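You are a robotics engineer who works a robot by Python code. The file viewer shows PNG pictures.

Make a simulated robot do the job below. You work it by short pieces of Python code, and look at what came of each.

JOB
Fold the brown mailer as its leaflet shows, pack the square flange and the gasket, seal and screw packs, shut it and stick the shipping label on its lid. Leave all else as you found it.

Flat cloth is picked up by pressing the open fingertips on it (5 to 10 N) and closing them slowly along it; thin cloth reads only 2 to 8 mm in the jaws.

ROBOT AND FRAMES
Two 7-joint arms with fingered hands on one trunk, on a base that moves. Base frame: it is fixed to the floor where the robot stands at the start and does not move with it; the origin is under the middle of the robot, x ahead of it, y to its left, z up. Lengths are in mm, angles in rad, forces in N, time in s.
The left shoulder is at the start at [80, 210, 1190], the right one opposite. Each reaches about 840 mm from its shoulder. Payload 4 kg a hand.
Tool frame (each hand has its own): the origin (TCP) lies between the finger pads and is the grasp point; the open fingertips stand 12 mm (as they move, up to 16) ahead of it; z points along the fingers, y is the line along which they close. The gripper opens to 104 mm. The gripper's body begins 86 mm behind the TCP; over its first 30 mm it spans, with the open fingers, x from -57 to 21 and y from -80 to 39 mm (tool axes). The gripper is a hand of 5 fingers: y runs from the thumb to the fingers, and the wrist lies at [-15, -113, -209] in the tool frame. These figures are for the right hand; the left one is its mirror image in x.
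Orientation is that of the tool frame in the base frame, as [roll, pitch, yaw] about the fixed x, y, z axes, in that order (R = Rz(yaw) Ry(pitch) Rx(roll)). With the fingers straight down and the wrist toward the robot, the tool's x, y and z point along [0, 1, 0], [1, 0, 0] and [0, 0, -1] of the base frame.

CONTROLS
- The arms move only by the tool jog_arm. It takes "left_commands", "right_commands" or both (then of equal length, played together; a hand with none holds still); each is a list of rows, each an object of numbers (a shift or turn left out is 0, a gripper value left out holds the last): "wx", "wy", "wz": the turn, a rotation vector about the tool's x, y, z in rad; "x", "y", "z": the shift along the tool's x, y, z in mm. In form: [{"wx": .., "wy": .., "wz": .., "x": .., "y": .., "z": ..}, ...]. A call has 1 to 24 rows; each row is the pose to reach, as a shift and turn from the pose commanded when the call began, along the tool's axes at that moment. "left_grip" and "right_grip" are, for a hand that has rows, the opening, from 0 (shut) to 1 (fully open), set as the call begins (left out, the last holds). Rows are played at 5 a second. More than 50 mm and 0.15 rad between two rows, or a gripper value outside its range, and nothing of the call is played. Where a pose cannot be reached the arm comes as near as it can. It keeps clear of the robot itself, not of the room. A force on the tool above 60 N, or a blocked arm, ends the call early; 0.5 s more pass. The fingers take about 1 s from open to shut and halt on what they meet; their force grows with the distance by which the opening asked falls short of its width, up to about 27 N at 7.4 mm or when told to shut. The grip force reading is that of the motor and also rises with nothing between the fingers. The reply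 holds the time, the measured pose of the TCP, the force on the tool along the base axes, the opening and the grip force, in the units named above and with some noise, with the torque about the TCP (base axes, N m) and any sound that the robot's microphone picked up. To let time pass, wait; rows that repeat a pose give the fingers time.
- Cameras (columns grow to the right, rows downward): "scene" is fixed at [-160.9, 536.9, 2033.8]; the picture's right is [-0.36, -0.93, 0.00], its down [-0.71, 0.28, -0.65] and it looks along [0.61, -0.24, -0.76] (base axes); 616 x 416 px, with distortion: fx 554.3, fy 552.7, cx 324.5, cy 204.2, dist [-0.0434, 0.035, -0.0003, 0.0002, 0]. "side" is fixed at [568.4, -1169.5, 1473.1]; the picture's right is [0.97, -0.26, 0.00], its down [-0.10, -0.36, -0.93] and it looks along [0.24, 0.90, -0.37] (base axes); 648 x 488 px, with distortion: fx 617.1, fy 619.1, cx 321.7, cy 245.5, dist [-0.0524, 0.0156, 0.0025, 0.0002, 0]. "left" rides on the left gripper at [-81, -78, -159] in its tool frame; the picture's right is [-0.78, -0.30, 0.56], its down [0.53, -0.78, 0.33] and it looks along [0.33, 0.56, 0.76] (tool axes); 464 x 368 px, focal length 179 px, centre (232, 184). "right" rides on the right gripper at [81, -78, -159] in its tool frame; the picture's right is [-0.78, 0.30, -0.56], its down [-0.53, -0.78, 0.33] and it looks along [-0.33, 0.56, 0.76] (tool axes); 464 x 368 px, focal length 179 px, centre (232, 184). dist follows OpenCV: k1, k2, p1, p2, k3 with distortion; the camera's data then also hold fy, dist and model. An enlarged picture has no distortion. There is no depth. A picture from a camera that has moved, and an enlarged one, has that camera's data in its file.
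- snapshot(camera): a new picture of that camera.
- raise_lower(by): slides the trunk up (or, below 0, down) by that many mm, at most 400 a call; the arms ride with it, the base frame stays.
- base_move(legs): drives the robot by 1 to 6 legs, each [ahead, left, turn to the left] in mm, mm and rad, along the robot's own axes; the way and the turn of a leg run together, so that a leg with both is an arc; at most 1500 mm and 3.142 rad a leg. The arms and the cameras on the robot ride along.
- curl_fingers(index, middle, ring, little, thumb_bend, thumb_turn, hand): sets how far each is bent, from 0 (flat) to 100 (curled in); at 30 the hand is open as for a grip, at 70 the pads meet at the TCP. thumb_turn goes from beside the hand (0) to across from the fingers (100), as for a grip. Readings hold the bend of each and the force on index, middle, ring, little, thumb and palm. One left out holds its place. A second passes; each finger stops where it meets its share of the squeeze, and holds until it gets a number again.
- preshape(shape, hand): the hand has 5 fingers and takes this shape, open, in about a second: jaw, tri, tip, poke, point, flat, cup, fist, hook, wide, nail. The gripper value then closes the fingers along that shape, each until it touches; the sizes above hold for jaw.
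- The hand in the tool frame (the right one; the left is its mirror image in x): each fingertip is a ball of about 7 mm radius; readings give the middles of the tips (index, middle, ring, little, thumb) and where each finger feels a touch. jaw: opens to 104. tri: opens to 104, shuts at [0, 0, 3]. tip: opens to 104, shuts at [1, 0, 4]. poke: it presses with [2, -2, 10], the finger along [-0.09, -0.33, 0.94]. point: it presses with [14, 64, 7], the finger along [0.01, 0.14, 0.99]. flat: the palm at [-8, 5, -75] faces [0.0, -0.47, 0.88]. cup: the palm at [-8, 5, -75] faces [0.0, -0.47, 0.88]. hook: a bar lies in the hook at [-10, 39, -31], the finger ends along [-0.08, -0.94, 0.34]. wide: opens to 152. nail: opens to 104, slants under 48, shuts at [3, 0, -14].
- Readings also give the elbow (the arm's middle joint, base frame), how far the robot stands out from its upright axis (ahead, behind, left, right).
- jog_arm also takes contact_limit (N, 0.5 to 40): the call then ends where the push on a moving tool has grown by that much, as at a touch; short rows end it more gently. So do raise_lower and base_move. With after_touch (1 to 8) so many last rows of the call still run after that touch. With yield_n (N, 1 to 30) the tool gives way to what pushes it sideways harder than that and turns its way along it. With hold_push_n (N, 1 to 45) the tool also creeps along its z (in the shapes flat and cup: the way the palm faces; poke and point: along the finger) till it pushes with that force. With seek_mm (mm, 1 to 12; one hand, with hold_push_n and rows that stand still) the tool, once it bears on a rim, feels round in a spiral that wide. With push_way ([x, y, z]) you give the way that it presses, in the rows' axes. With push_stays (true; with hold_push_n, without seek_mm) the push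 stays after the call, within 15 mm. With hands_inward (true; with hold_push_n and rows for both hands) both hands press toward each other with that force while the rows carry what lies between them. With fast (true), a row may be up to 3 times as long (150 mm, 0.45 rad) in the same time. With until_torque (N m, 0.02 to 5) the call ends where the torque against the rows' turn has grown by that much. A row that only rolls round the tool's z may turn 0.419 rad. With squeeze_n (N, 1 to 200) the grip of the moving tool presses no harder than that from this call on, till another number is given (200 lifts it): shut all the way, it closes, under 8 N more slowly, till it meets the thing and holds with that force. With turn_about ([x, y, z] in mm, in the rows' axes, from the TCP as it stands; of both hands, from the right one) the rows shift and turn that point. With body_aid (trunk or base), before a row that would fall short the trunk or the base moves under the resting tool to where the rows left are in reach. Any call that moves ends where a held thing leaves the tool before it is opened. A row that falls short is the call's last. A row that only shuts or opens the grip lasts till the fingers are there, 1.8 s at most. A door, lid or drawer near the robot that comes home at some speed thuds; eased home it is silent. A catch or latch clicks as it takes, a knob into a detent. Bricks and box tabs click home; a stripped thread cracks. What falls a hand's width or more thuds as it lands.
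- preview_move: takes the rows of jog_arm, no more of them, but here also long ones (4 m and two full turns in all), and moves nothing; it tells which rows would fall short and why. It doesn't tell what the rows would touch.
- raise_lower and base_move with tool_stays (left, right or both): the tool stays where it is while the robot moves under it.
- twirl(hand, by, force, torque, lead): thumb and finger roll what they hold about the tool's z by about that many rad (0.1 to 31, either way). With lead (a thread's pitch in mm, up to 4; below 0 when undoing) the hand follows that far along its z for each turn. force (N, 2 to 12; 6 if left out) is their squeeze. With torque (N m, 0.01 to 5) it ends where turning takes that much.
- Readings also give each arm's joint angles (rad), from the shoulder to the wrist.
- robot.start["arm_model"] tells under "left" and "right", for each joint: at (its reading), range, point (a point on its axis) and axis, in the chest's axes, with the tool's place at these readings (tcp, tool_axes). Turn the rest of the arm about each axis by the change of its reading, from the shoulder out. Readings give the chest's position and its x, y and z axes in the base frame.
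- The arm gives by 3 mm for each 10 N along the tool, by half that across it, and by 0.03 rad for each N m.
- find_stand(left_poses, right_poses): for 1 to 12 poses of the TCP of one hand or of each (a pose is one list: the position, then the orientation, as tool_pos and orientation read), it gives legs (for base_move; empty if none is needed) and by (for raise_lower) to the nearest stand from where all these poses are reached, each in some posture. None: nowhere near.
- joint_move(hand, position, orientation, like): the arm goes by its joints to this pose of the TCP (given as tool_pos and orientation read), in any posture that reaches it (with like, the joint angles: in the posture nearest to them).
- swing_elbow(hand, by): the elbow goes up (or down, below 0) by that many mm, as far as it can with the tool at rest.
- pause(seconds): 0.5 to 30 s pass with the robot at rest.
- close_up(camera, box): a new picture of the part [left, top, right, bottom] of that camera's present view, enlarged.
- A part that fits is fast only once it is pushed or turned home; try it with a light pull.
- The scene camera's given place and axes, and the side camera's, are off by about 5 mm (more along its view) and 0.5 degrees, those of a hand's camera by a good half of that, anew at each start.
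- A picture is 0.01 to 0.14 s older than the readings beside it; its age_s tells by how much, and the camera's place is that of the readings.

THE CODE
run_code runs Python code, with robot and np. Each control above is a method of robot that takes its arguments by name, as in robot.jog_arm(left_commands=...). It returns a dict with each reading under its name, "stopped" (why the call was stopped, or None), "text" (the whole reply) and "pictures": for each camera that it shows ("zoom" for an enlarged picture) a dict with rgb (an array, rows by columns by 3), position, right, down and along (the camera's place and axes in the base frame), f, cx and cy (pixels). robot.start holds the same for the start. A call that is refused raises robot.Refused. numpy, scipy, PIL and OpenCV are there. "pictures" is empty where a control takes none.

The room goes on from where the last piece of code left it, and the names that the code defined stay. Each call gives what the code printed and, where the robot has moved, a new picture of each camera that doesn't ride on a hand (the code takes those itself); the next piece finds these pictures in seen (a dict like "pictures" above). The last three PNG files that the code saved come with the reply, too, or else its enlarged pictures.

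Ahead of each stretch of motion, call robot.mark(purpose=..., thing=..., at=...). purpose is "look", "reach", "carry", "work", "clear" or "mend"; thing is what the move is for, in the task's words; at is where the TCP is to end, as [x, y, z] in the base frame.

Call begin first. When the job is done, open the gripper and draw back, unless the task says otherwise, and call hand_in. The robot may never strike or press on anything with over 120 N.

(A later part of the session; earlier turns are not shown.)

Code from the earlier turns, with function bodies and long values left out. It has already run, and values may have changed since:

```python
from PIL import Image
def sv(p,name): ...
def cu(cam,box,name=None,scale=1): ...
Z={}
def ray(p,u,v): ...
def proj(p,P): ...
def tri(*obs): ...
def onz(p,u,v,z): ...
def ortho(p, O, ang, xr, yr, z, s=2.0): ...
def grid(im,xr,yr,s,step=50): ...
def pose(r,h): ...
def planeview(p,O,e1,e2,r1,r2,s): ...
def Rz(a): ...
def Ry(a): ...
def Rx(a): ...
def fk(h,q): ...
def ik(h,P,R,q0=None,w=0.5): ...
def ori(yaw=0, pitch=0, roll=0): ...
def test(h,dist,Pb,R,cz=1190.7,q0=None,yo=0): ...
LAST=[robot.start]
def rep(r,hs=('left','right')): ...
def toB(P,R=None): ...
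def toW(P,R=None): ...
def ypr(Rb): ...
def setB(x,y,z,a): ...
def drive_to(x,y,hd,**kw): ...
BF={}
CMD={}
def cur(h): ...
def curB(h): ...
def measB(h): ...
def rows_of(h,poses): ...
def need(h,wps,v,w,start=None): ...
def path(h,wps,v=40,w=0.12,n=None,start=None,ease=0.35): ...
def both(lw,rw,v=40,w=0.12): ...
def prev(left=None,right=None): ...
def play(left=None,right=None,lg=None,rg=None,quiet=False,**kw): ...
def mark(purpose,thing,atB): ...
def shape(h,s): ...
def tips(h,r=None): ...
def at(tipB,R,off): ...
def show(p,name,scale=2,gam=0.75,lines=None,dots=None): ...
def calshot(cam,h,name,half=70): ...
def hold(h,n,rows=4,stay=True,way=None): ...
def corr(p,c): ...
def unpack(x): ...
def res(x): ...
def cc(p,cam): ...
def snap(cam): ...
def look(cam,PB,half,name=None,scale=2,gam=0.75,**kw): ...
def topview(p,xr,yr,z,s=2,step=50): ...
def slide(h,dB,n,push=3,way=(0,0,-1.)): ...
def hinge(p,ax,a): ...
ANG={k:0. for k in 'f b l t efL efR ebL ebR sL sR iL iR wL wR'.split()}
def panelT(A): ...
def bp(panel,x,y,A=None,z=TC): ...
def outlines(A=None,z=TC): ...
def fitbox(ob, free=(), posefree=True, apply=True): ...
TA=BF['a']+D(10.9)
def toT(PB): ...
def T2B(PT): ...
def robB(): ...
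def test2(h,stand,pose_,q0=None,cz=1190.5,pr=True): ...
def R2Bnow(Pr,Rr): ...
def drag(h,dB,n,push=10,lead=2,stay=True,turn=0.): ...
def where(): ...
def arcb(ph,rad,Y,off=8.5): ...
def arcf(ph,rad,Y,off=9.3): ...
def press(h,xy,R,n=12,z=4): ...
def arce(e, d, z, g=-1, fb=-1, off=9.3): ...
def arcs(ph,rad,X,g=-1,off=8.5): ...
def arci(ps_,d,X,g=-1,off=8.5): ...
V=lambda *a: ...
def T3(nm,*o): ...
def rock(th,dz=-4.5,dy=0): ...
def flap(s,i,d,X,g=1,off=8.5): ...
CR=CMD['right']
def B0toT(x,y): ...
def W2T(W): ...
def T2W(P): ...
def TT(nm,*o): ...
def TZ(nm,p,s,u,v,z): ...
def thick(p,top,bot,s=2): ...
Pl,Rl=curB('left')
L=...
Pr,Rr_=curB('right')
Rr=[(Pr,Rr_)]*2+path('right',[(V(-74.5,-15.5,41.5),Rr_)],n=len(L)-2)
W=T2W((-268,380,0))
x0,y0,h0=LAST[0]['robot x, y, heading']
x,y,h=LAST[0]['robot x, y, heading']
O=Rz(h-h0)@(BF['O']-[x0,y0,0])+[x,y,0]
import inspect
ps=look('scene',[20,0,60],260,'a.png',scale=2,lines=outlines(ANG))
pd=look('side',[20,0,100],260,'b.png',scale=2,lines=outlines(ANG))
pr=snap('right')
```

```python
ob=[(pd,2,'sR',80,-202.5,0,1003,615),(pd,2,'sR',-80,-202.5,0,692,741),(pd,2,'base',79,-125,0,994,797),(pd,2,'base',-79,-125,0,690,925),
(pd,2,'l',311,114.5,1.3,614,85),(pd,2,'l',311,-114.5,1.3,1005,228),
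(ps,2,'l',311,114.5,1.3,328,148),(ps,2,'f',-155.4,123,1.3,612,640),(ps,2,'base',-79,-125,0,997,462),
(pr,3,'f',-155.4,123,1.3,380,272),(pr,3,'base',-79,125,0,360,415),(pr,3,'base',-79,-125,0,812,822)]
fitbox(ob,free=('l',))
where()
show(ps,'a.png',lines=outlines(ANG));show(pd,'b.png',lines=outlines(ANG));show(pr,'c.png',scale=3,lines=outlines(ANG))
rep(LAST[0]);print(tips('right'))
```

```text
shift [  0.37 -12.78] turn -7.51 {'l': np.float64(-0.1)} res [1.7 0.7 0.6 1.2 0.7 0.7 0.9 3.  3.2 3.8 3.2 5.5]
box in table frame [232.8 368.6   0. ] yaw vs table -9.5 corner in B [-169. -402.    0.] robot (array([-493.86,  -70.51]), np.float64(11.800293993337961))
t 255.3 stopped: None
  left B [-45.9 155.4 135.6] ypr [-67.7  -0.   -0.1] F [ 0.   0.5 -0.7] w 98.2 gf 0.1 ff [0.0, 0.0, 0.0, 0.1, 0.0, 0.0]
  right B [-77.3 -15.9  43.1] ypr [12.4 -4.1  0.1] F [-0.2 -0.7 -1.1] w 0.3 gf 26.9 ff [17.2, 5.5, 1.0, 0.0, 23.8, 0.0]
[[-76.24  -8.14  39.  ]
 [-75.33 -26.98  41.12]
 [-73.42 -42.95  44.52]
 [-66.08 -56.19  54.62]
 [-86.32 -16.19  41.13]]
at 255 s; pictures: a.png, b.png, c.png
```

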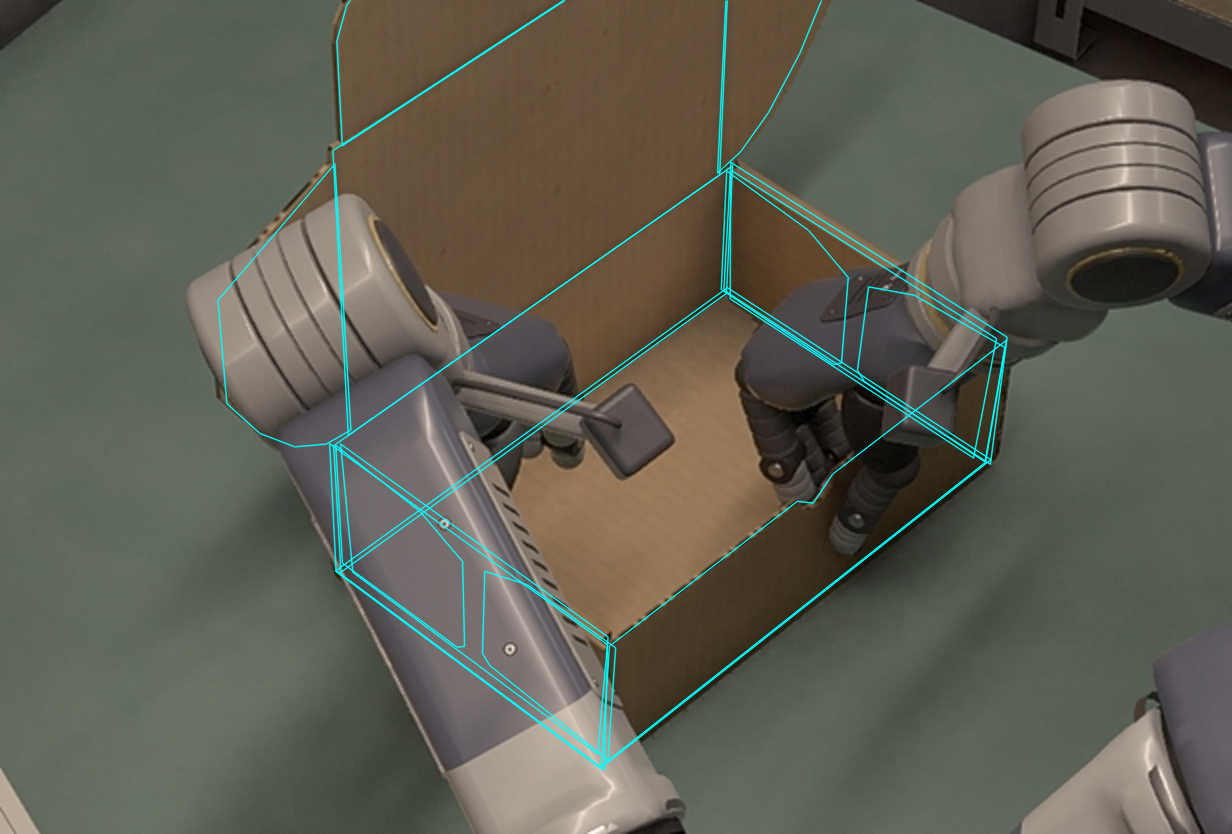

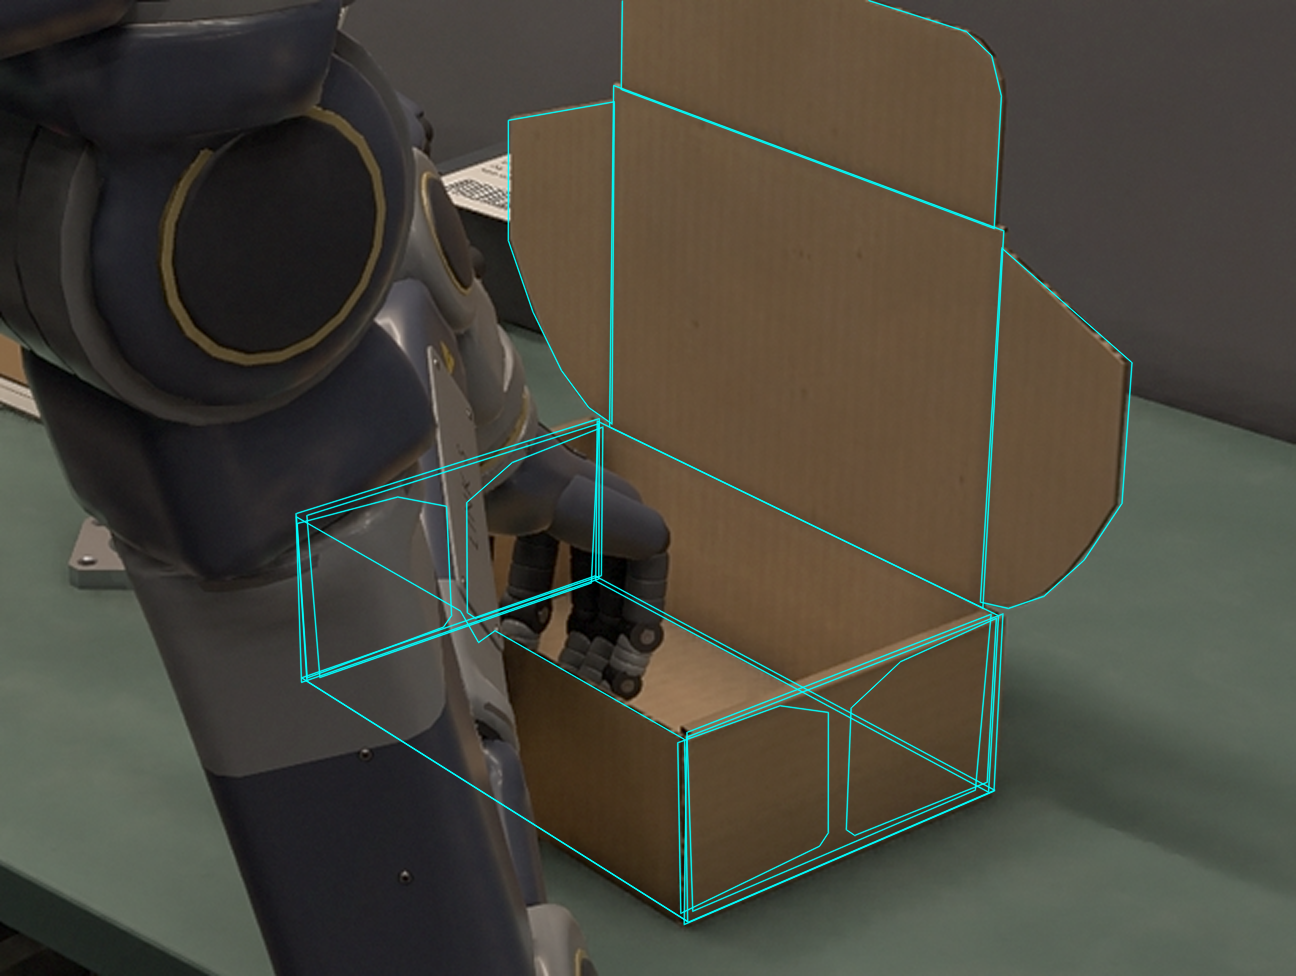

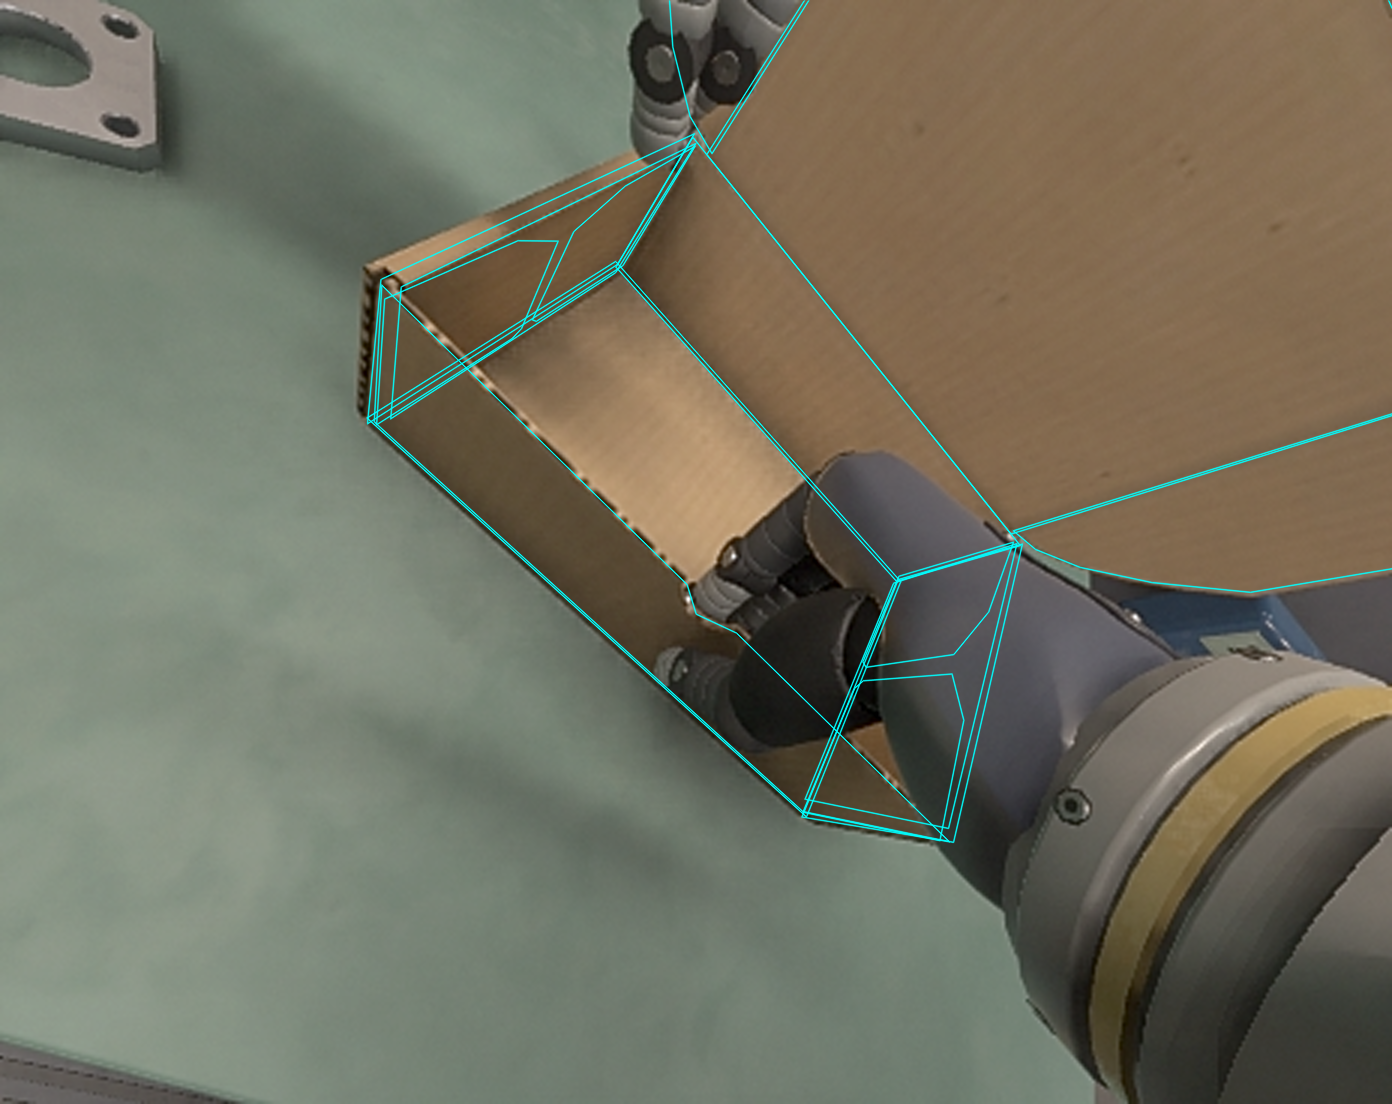

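```python
dT=np.degrees(BF['a']-TA)
FL=T2B([210.6,642.8,0]);GK=T2B([187.2,826.9,0]);print(FL,GK,dT)
P,R=measB('right'),None
print(measB('right'),curB('right'))
Rr=ori(12.4,-4.1)
rw=[(V(-77.3,-15.9,43.1),Rr),(V(-79,-17,115),ori(12,-2)),(V(-60,-130,150),ori(15,0)),(V(-25,-270,150),ori(20,0))]
Rf=ori(-49.3-dT,0)
lw=[(V(FL[0]-10,FL[1]-25,115),ori(-47,0)),(V(FL[0],FL[1],62),Rf)]
CMD.clear()
rp=path('right',rw[1:],v=42)
lp=path('left',lw,n=len(rp)+3)
print(len(rp),len(lp))
rp=[rw[0]]*3+rp
prev(left=lp,right=rp)
```

```text
[-67.29 266.78   0.  ] [-120.85  444.46    0.  ] -9.529137708221315
(array([-77.32, -15.85,  43.1 ]), array([[-0.21,  0.97, -0.07],
       [ 0.98,  0.21, -0.01],
       [ 0.  , -0.07, -1.  ]])) (array([-77.32, -15.85,  43.1 ]), array([[-0.21,  0.97, -0.07],
       [ 0.98,  0.21, -0.01],
       [ 0.  , -0.07, -1.  ]]))
10 13
preview: every row is in reach
left fingertips at the last pose, as now bent (base frame): [[796.0, 235.0, 859.0], [801.0, 252.0, 858.0], [742.0, 285.0, 917.0], [744.0, 296.0, 924.0], [685.0, 276.0, 860.0]]
right fingertips at the last pose, as now bent (base frame): [[995.0, -206.0, 945.0], [1006.0, -221.0, 947.0], [1015.0, -234.0, 950.0], [1029.0, -242.0, 961.0], [990.0, -218.0, 947.0]]
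at 255 s; pictures: scene, side
```

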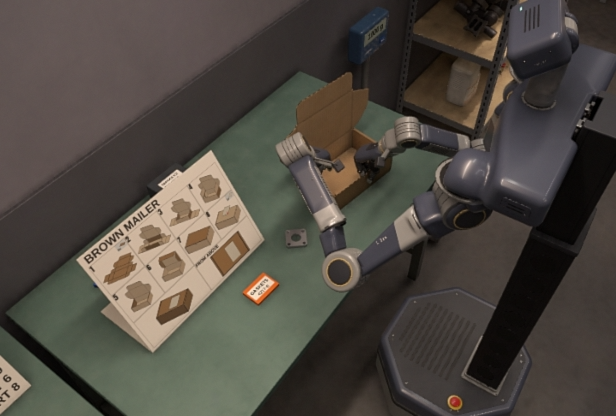

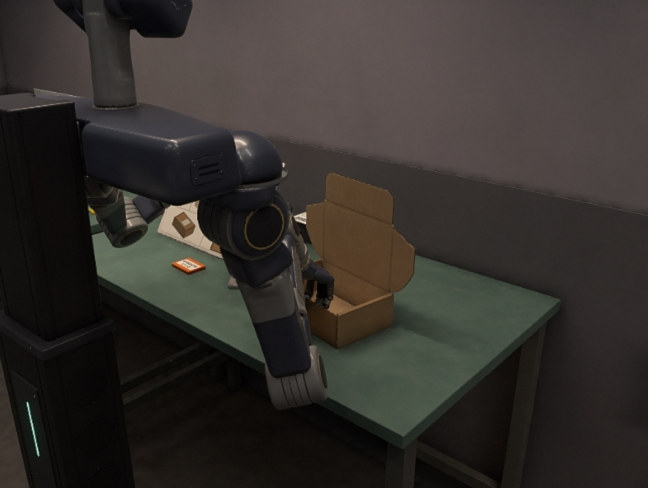

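```python
print(W2T(np.array(LAST[0]['right_elbow'])),W2T(np.array(LAST[0]['left_elbow'])))
mark('reach','square flange',V(FL[0],FL[1],62))
r=play(left=lp,right=rp,lg=0.76,rg=0.4)
print(W2T(np.array(LAST[0]['right_elbow'])),W2T(np.array(LAST[0]['left_elbow'])))
print(tips('left'))
def rect(c,l,w,yawT,z):
    a=np.radians(yawT);u=np.array([np.cos(a),np.sin(a),0]);v=np.array([-np.sin(a),np.cos(a),0]);c=np.array([c[0],c[1],z],float)
    return np.array([T2B(c+sx*l/2*u+sy*w/2*v) for sx,sy in ((1,1),(1,-1),(-1,-1),(-1,1),(1,1))])
L=[rect((210.6,642.8),58,58,40.7,10),rect((210.6,642.8),58,58,40.7,0),rect((187.2,826.9),55.7,79.4,-3.7,8.3)]
pl=snap('left');show(pl,'a.png',scale=3,lines=L+list(outlines(ANG)))
ps=look('scene',[20,0,60],260,'b.png',scale=2,lines=outlines(ANG))
```

```text
[-105.23  149.16   97.7 ] [-31.23 764.7  202.4 ]
t 259.0 stopped: None
  left B [-64.7 266.2  62.5] ypr [-39.9   0.1   0.2] F [-0.2  0.5  0.6] w 78.2 gf 0.1 ff [0.0, 0.0, 0.0, 0.0, 0.0, 0.0]
  right B [ -23.9 -270.5  147.7] ypr [20.   0.3  0. ] F [-0.4 -0.9  0.3] w 41.9 gf 0.0 ff [0.0, 0.1, 0.0, 0.0, 0.1, 0.0]
[-116.2    91.34  107.8 ] [-126.46  766.56  147.1 ]
[[ -33.77  228.8    59.19]
 [ -23.52  244.35   59.26]
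 [ -53.29  289.75  117.29]
 [ -47.5   299.99  124.83]
 [-101.24  296.22   59.78]]
at 259 s; pictures: scene, side, a.png, b.png
```

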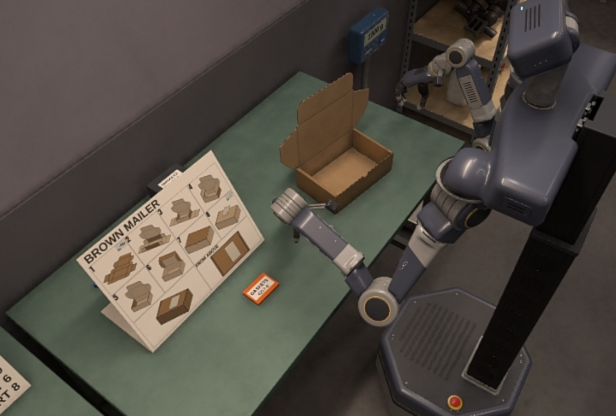

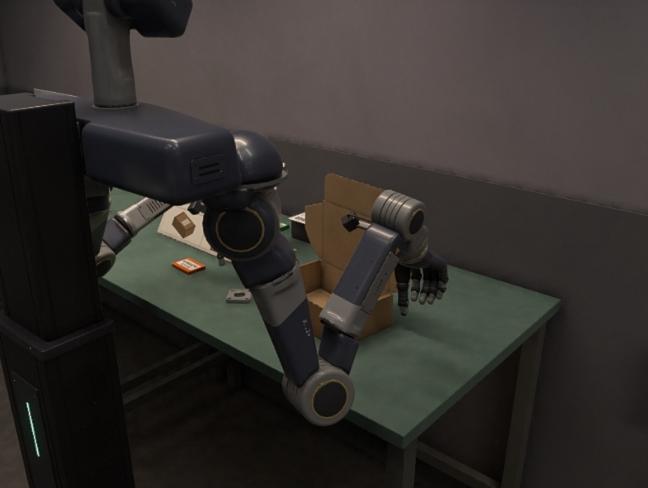

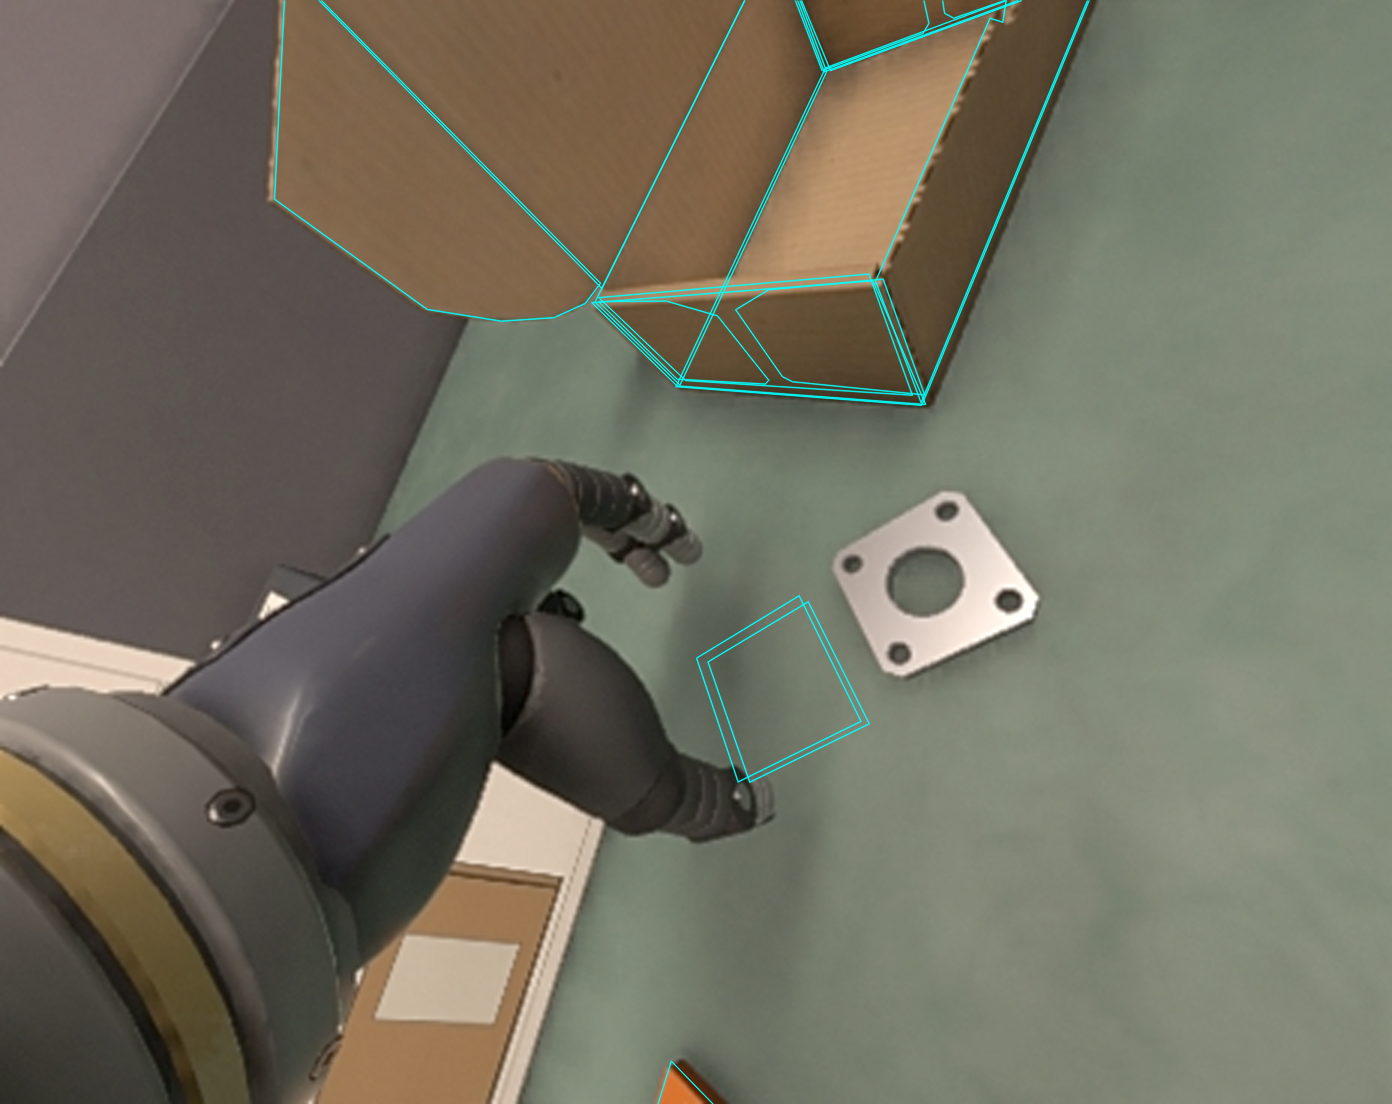

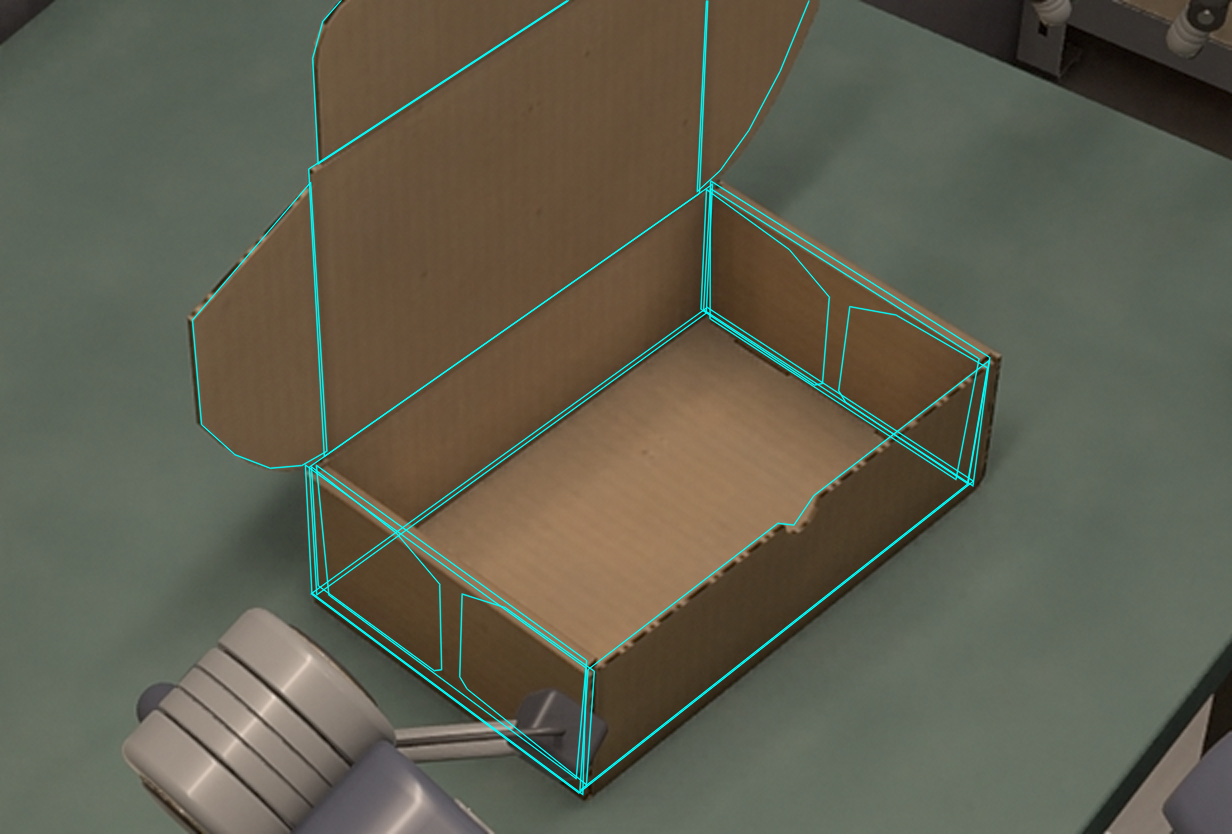

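```python
hs=[(851,563),(947,511),(1009,601),(899,654)]
H=np.array([W2T(onz(pl,u/3,v/3,810)) for u,v in hs]);print(H.round(1),H.mean(0))
for i in range(4):
    d=H[(i+1)%4]-H[i];print(np.linalg.norm(d).round(1),np.degrees(np.arctan2(d[1],d[0])).round(1))
p0=robot.start['pictures']['scene']
im=Image.fromarray(np.asarray(p0['rgb']).astype(np.uint8)).crop((200,130,420,330)).resize((880,800),Image.LANCZOS)
im2=Image.fromarray(np.asarray(snap('scene')['rgb']).astype(np.uint8)).crop((200,130,420,330)).resize((880,800),Image.LANCZOS)
im.save('a.png')
for X in ([210.6,642.8,10],H.mean(0)):
    print(proj(snap('scene'),T2W(np.array(X))))
print([k for k in Z.keys()] if isinstance(Z,dict) else type(Z))
```

```text
[[187.6 584.5  10. ]
 [154.1 558.8  10. ]
 [128.  591.7  10. ]
 [160.9 618.   10. ]] [157.66 588.26  10.  ]
42.2 -142.5
42.0 128.3
42.1 38.7
42.9 -51.5
[[296.03 237.42]]
[[322.87 233.37]]
['s1', 'd1', 'l0', 'r0', 'h1', 'h2', 'h3', 'l1', 'r1', 'l2', 'r2', 'room']
at 259 s; pictures: a.png
```

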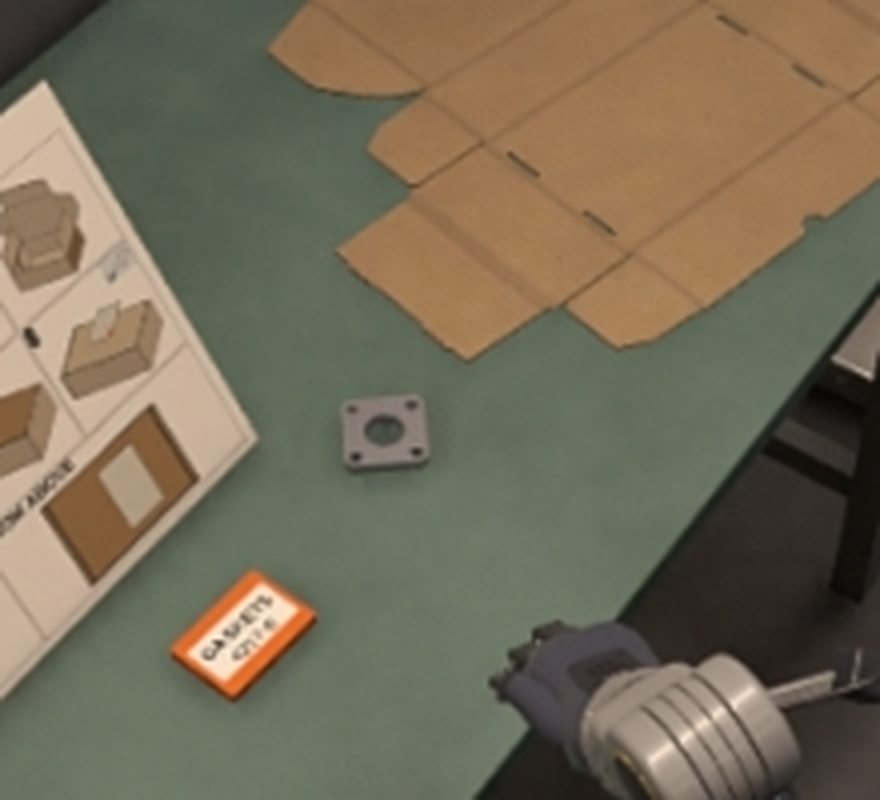

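```python
print(LAST[0]['text'])
L=[rect((157.7,588.3),58,58,38.3,10),rect((157.7,588.3),58,58,38.3,0),rect((210.6,642.8),58,58,40.7,10),rect((187.2,826.9),55.7,79.4,-3.7,8.3)]
pd2=look('side',T2B([180,680,0]),170,'a.png',scale=2,lines=L)
pl=snap('left');show(pl,'b.png',scale=3,lines=L)
ps2=look('scene',T2B([180,700,0]),220,'c.png',scale=2,lines=L)
```

```text
time_s: 259.0
left_tool_pos: [744.4, 260.2, 862.5]
left_orientation: [3.139, -0.004, 1.292]
left_force: [-0.4, 0.4, 0.6]
left_torque: [0.02, -0.02, -0.01]
left_grip_width: 78.2
left_grip_force: 0.1
left_shape: tri
left_bend: [40.0, 40.0, 95.0, 96.0, 40.0, 99.0]
left_finger forces: [0.0, 0.0, 0.0, 0.0, 0.0, 0.0]
left_fingertips: [[-8.9, 47.7, 3.4], [9.6, 45.6, 3.4], [25.6, -6.2, -54.7], [37.2, -8.3, -62.2], [-0.4, -47.3, 2.6]]
left_joint angles: [1.047, 0.682, -1.011, 1.599, 1.061, -1.463, -0.756]
left_elbow: [392.3, 177.3, 947.1]
right_tool_pos: [999.1, -214.0, 947.7]
right_orientation: [3.137, 0.0, 2.337]
right_force: [0.0, -1.0, 0.3]
right_torque: [-0.01, -0.02, 0.0]
right_grip_width: 41.9
right_grip_force: 0.0
right_shape: jaw
right_bend: [54.0, 54.0, 54.0, 54.0, 54.0, 100.0]
right_finger forces: [0.0, 0.1, 0.0, 0.0, 0.1, 0.0]
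right_fingertips: [[5.9, 28.5, 3.7], [-10.3, 27.0, 3.4], [-28.3, 28.2, 1.2], [-43.2, 31.1, -11.3], [1.4, -28.6, 3.2]]
right_joint angles: [0.852, 0.417, -0.45, 2.124, 0.51, -1.854, -0.218]
right_elbow: [772.8, -380.6, 907.8]
left joints allow a turn about the tool's z of: [2.618, -2.094]
right joints allow a turn about the tool's z of: [0.873, -3.491]
trunk travel left (down, up): [-564.0, 276.0]
robot x, y, heading: [488.4, -221.5, 0.623]
stands out: [553.0, 270.0, 439.0, 364.0]
chest position: [487.3, -219.2, 1189.6]
chest axes: [[0.813, 0.5823, -0.0021], [-0.5823, 0.813, -0.0002], [0.0016, 0.0014, 1.0]]
at 259 s; pictures: a.png, b.png, c.png
```

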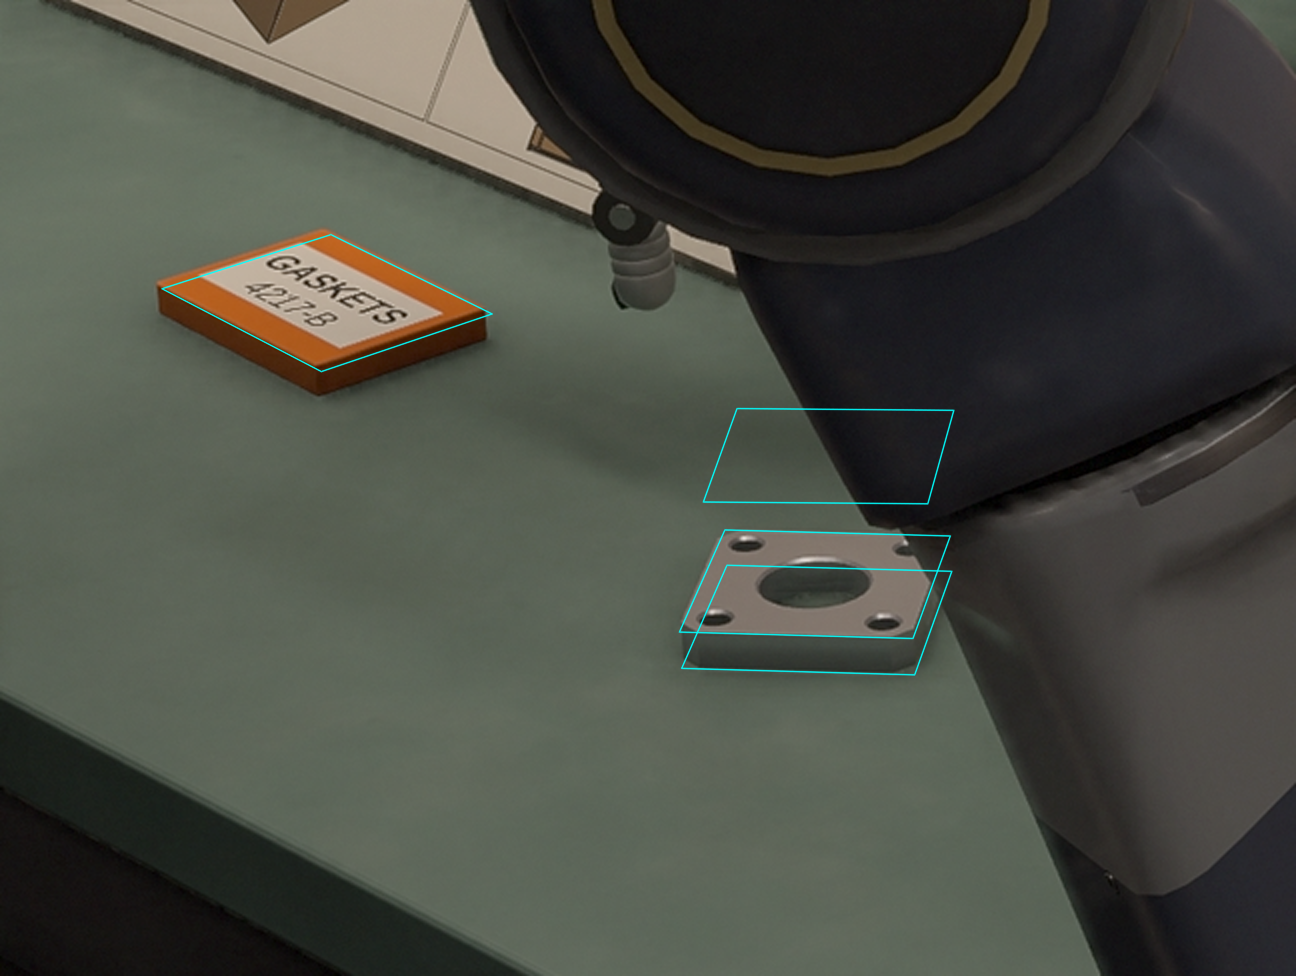

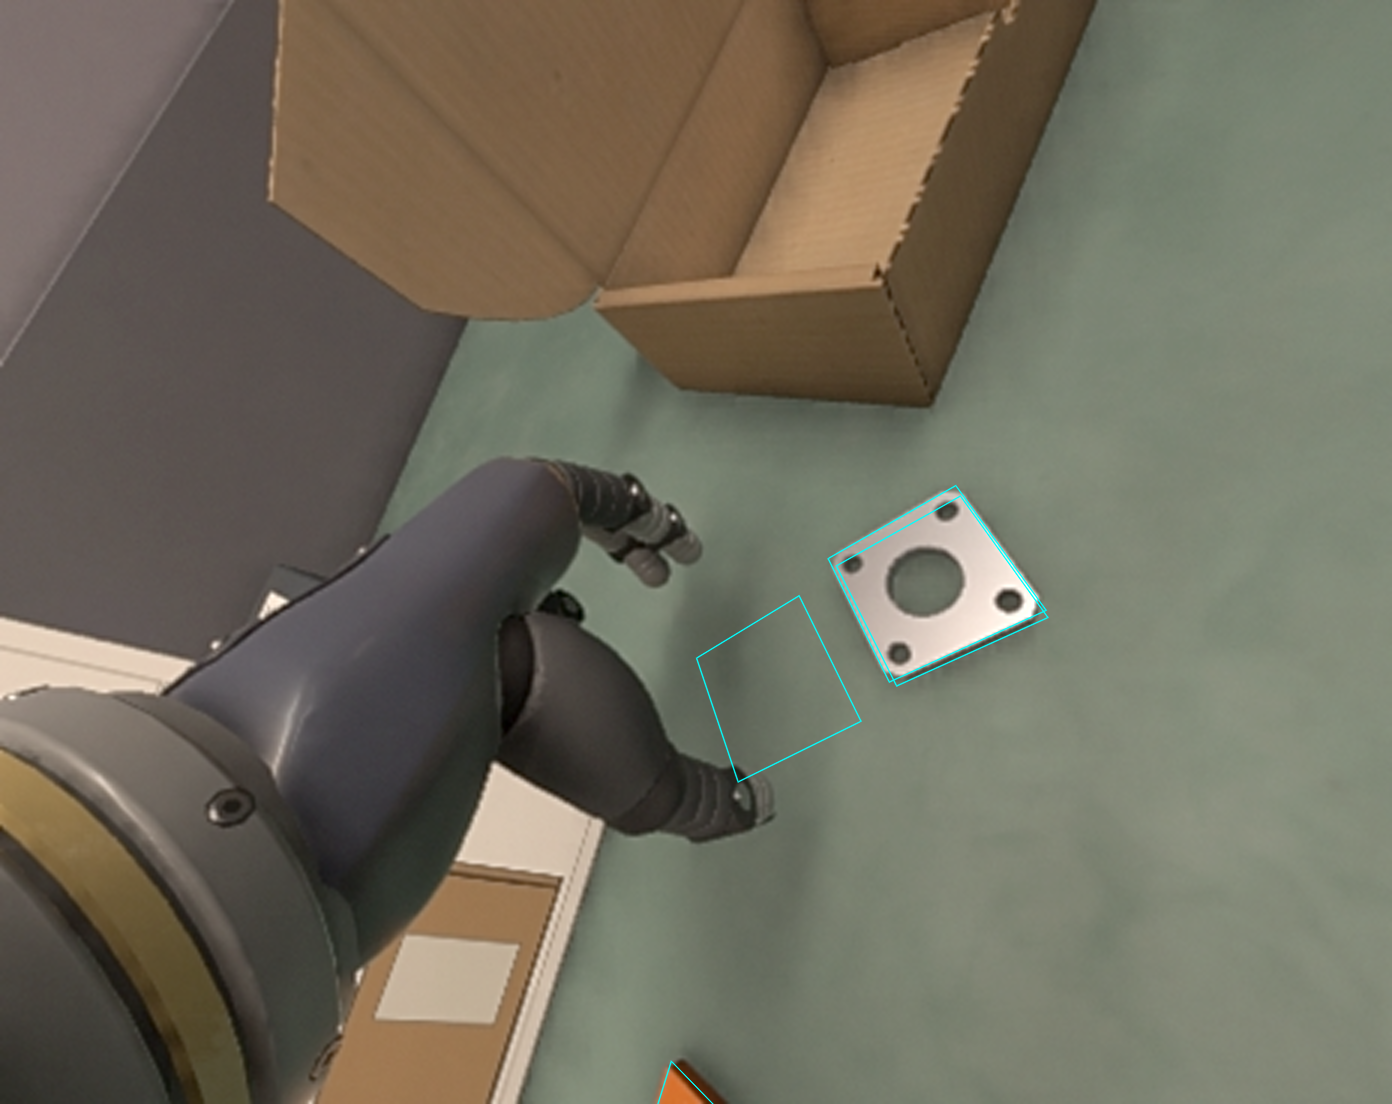

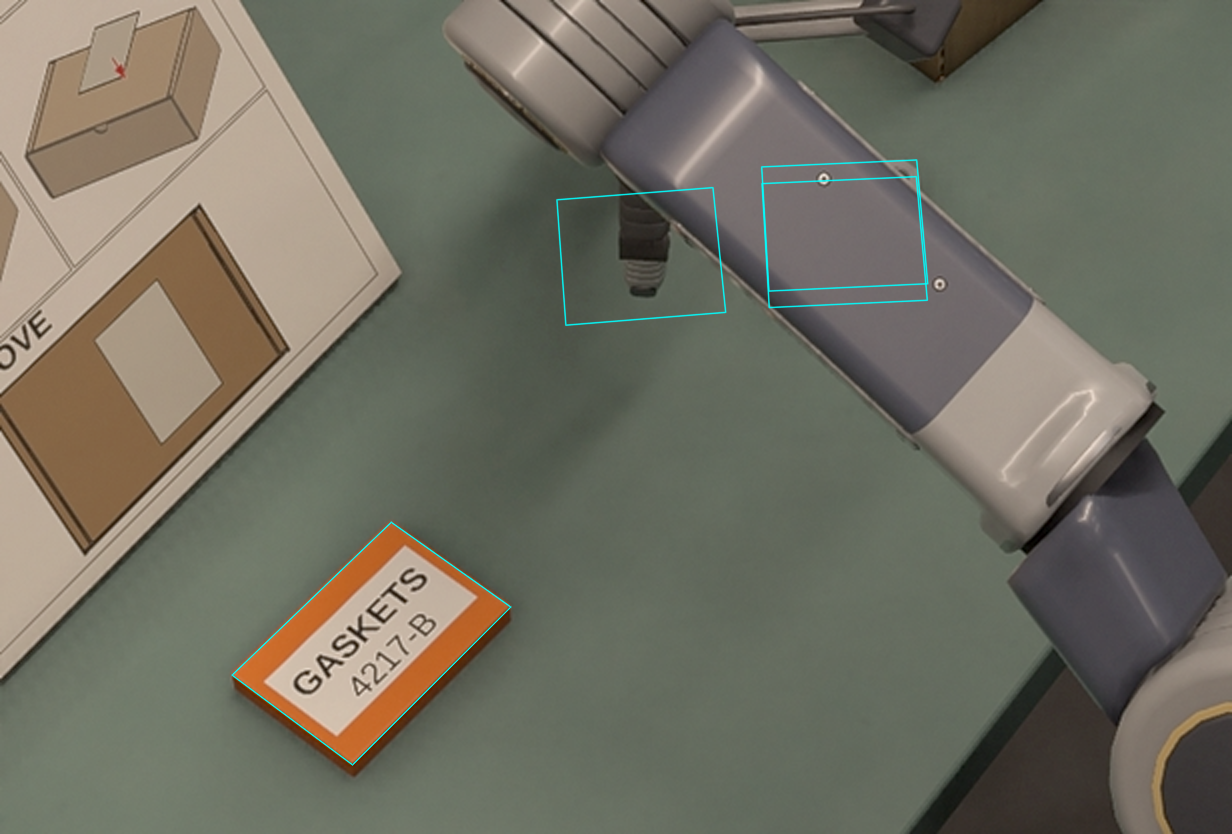

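```python
FL=T2B([157.7,588.3,0]);print(FL)
Rf=ori(-51.7-dT,0)
G=FL-Rf@V(1,0,0)   # middle of the three tips is about 1 mm along x
lp=path('left',[(V(G[0]+8,G[1]+11,52),Rf),(V(G[0],G[1],32),Rf),(V(G[0],G[1],17),Rf)],v=22)
mark('reach','square flange',V(G[0],G[1],11))
r=play(left=lp)
pl=snap('left');show(pl,'a.png',scale=3,lines=L[:2])
print(tips('left'))
```

```text
[-110.44  204.27    0.  ]
t 260.6 stopped: None
  left B [-109.2  203.3   18.3] ypr [-42.    0.1   0.2] F [-0.2  0.4  0.6] w 78.2 gf 0.1 ff [0.0, 0.1, 0.1, 0.1, 0.0, 0.1]
[[ -79.69  164.78   15.  ]
 [ -68.86  179.92   15.05]
 [ -96.84  226.47   73.06]
 [ -90.66  236.48   80.59]
 [-144.55  234.71   15.58]]
at 261 s; pictures: scene, side, a.png
```

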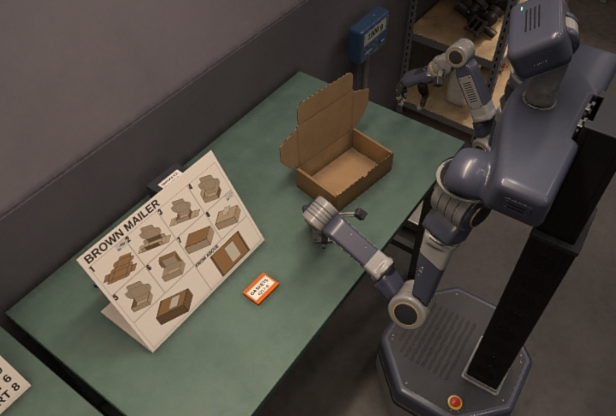

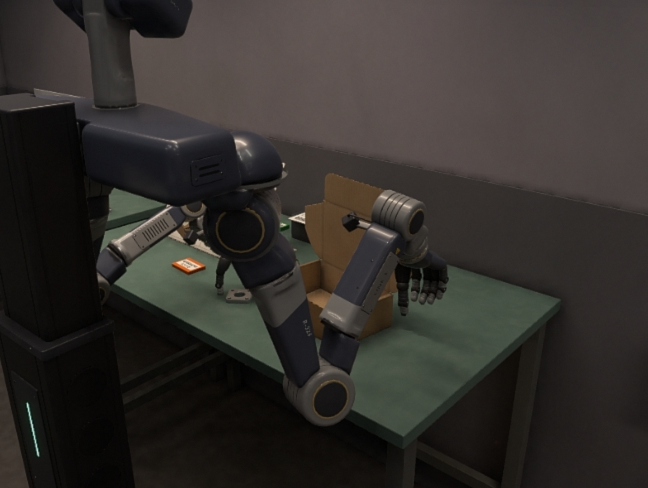

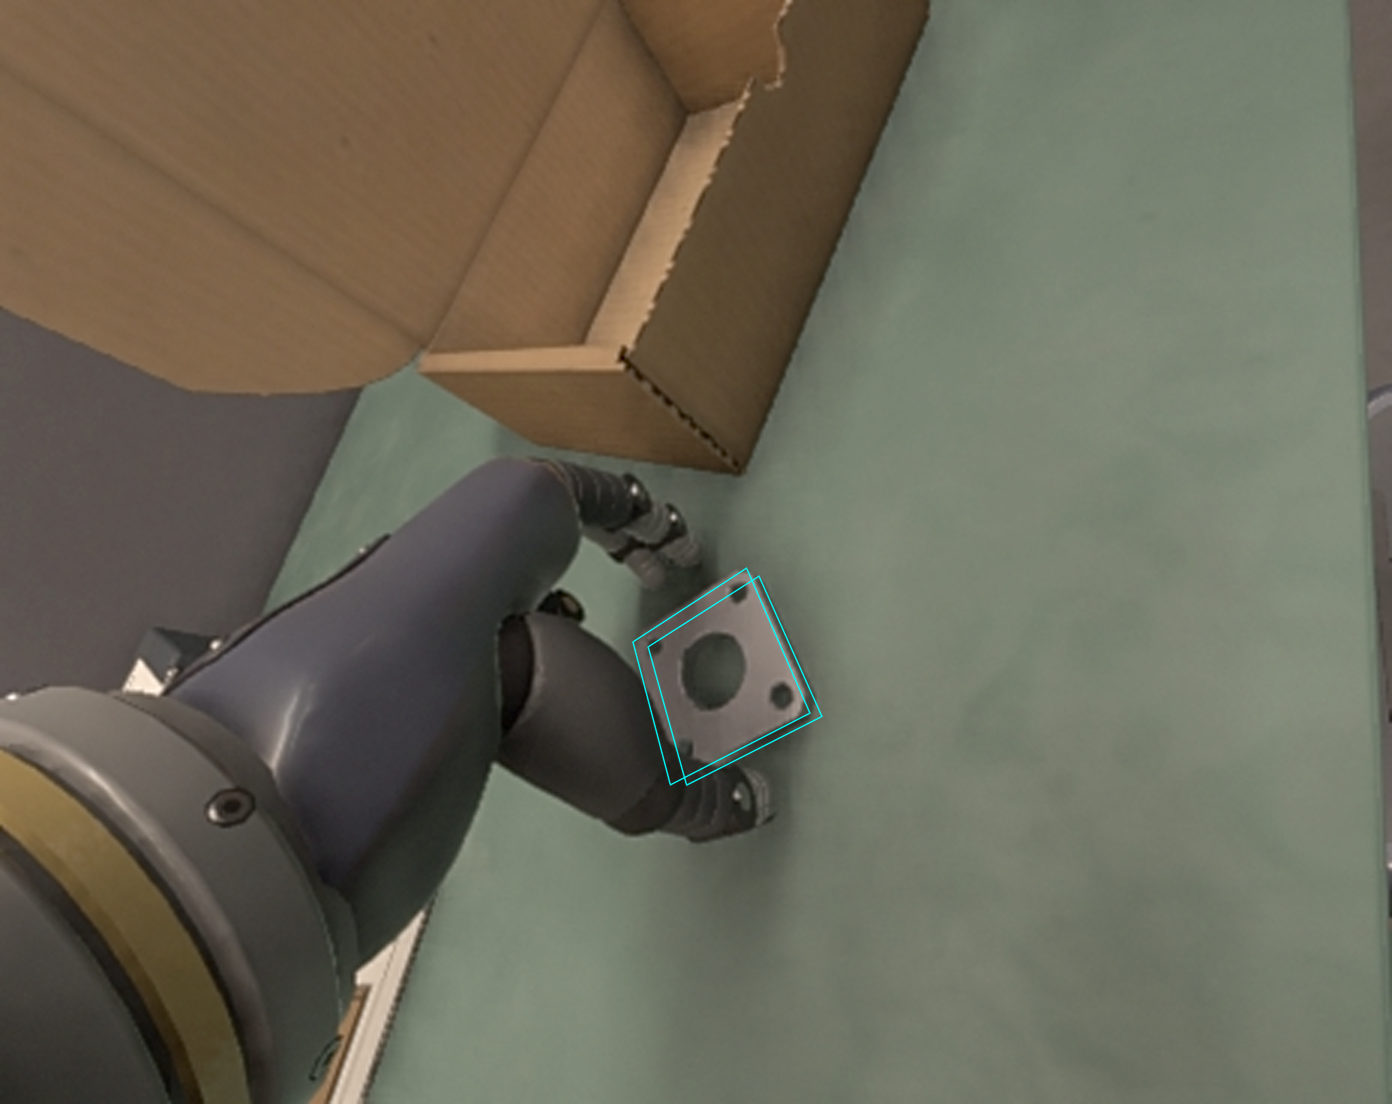

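```python
r=play(left=path('left',[(V(G[0]-0.5,G[1],7),Rf)],v=3,ease=0),contact_limit=1.5)
print(tips('left')[[0,1,4]])
P,R=curB('left');print(P)
```

```text
off left 4.5 0.005
t 262.0 stopped: stopped in row 4 (left hand): the force on the tool changed by as much as was asked; the commanded pose now lies on the row's line, as far along as the tool got
  left B [-111.4  202.7   11.4] ypr [-42.    0.1   0.2] F [ 0.9 -0.1 -0.2] w 78.2 gf 0.1 ff [0.0, 0.3, 0.0, 0.1, 0.1, 0.0]
[[ -81.95  164.14    8.1 ]
 [ -72.15  177.53    6.94]
 [-146.8   234.07    8.68]]
[-111.42  202.69   11.4 ]
at 262 s; pictures: scene, side
```

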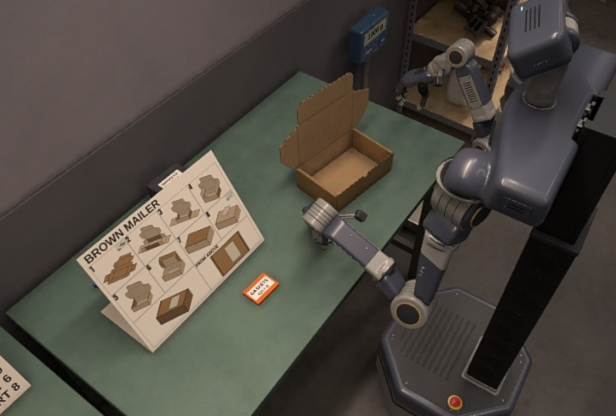

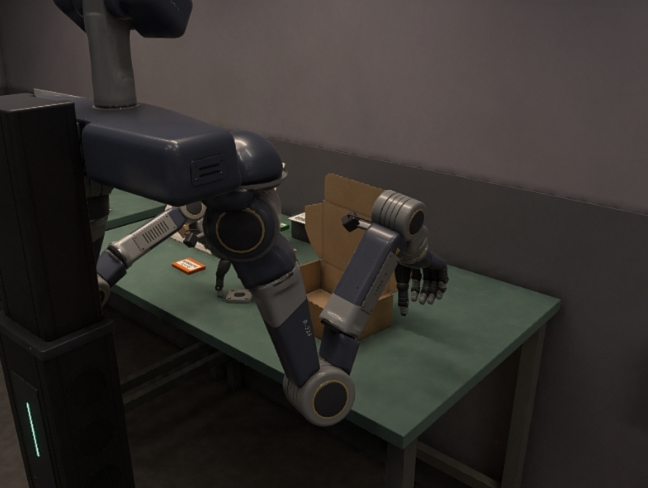

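```python
P,R=curB('left')
r=play(left=[(P,R)]*4,lg=0.0,squeeze_n=14)
print(tips('left')[[0,1,4]],r['text'][-900:])
pd2=look('side',FL+V(0,0,20),70,'a.png',scale=2)
```

```text
t 264.5 stopped: None
  left B [-111.4  202.7   11.6] ypr [-42.    0.1   0.3] F [0.4 0.4 3.4] w 51.4 gf 14.3 ff [7.4, 7.9, 0.1, 0.1, 15.7, 0.1]
[[ -93.3   174.39    7.74]
 [ -81.74  187.8     7.73]
 [-137.89  226.04    8.51]] .4]
right_tool_pos: [999.3, -214.5, 947.7]
right_orientation: [3.137, -0.002, 2.337]
right_force: [-0.3, 0.1, -0.7]
right_mean force: [0.12, 0.15, -0.19]
right_torque: [0.0, -0.03, -0.07]
right_grip_width: 41.9
right_grip_force: 0.1
right_shape: jaw
right_bend: [54.0, 54.0, 54.0, 54.0, 54.0, 100.0]
right_finger forces: [0.0, 0.1, 0.1, 0.0, 0.0, 0.0]
right_fingertips: [[5.9, 28.5, 3.7], [-10.3, 27.0, 3.4], [-28.3, 28.2, 1.2], [-43.2, 31.1, -11.3], [1.4, -28.6, 3.2]]
right_joint angles: [0.85, 0.421, -0.449, 2.124, 0.511, -1.857, -0.216]
right_elbow: [774.0, -378.2, 910.9]
left joints allow a turn about the tool's z of: [2.967, -2.443]
trunk travel left (down, up): [-564.0, 276.0]
robot x, y, heading: [488.5, -221.5, 0.623]
stands out: [497.0, 270.0, 376.0, 365.0]
chest position: [486.8, -221.1, 1189.0]
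chest axes: [[0.813, 0.5822, -0.0017], [-0.5822, 0.813, 0.0003], [0.0016, 0.0007, 1.0]]
at 265 s; pictures: scene, side, a.png
```

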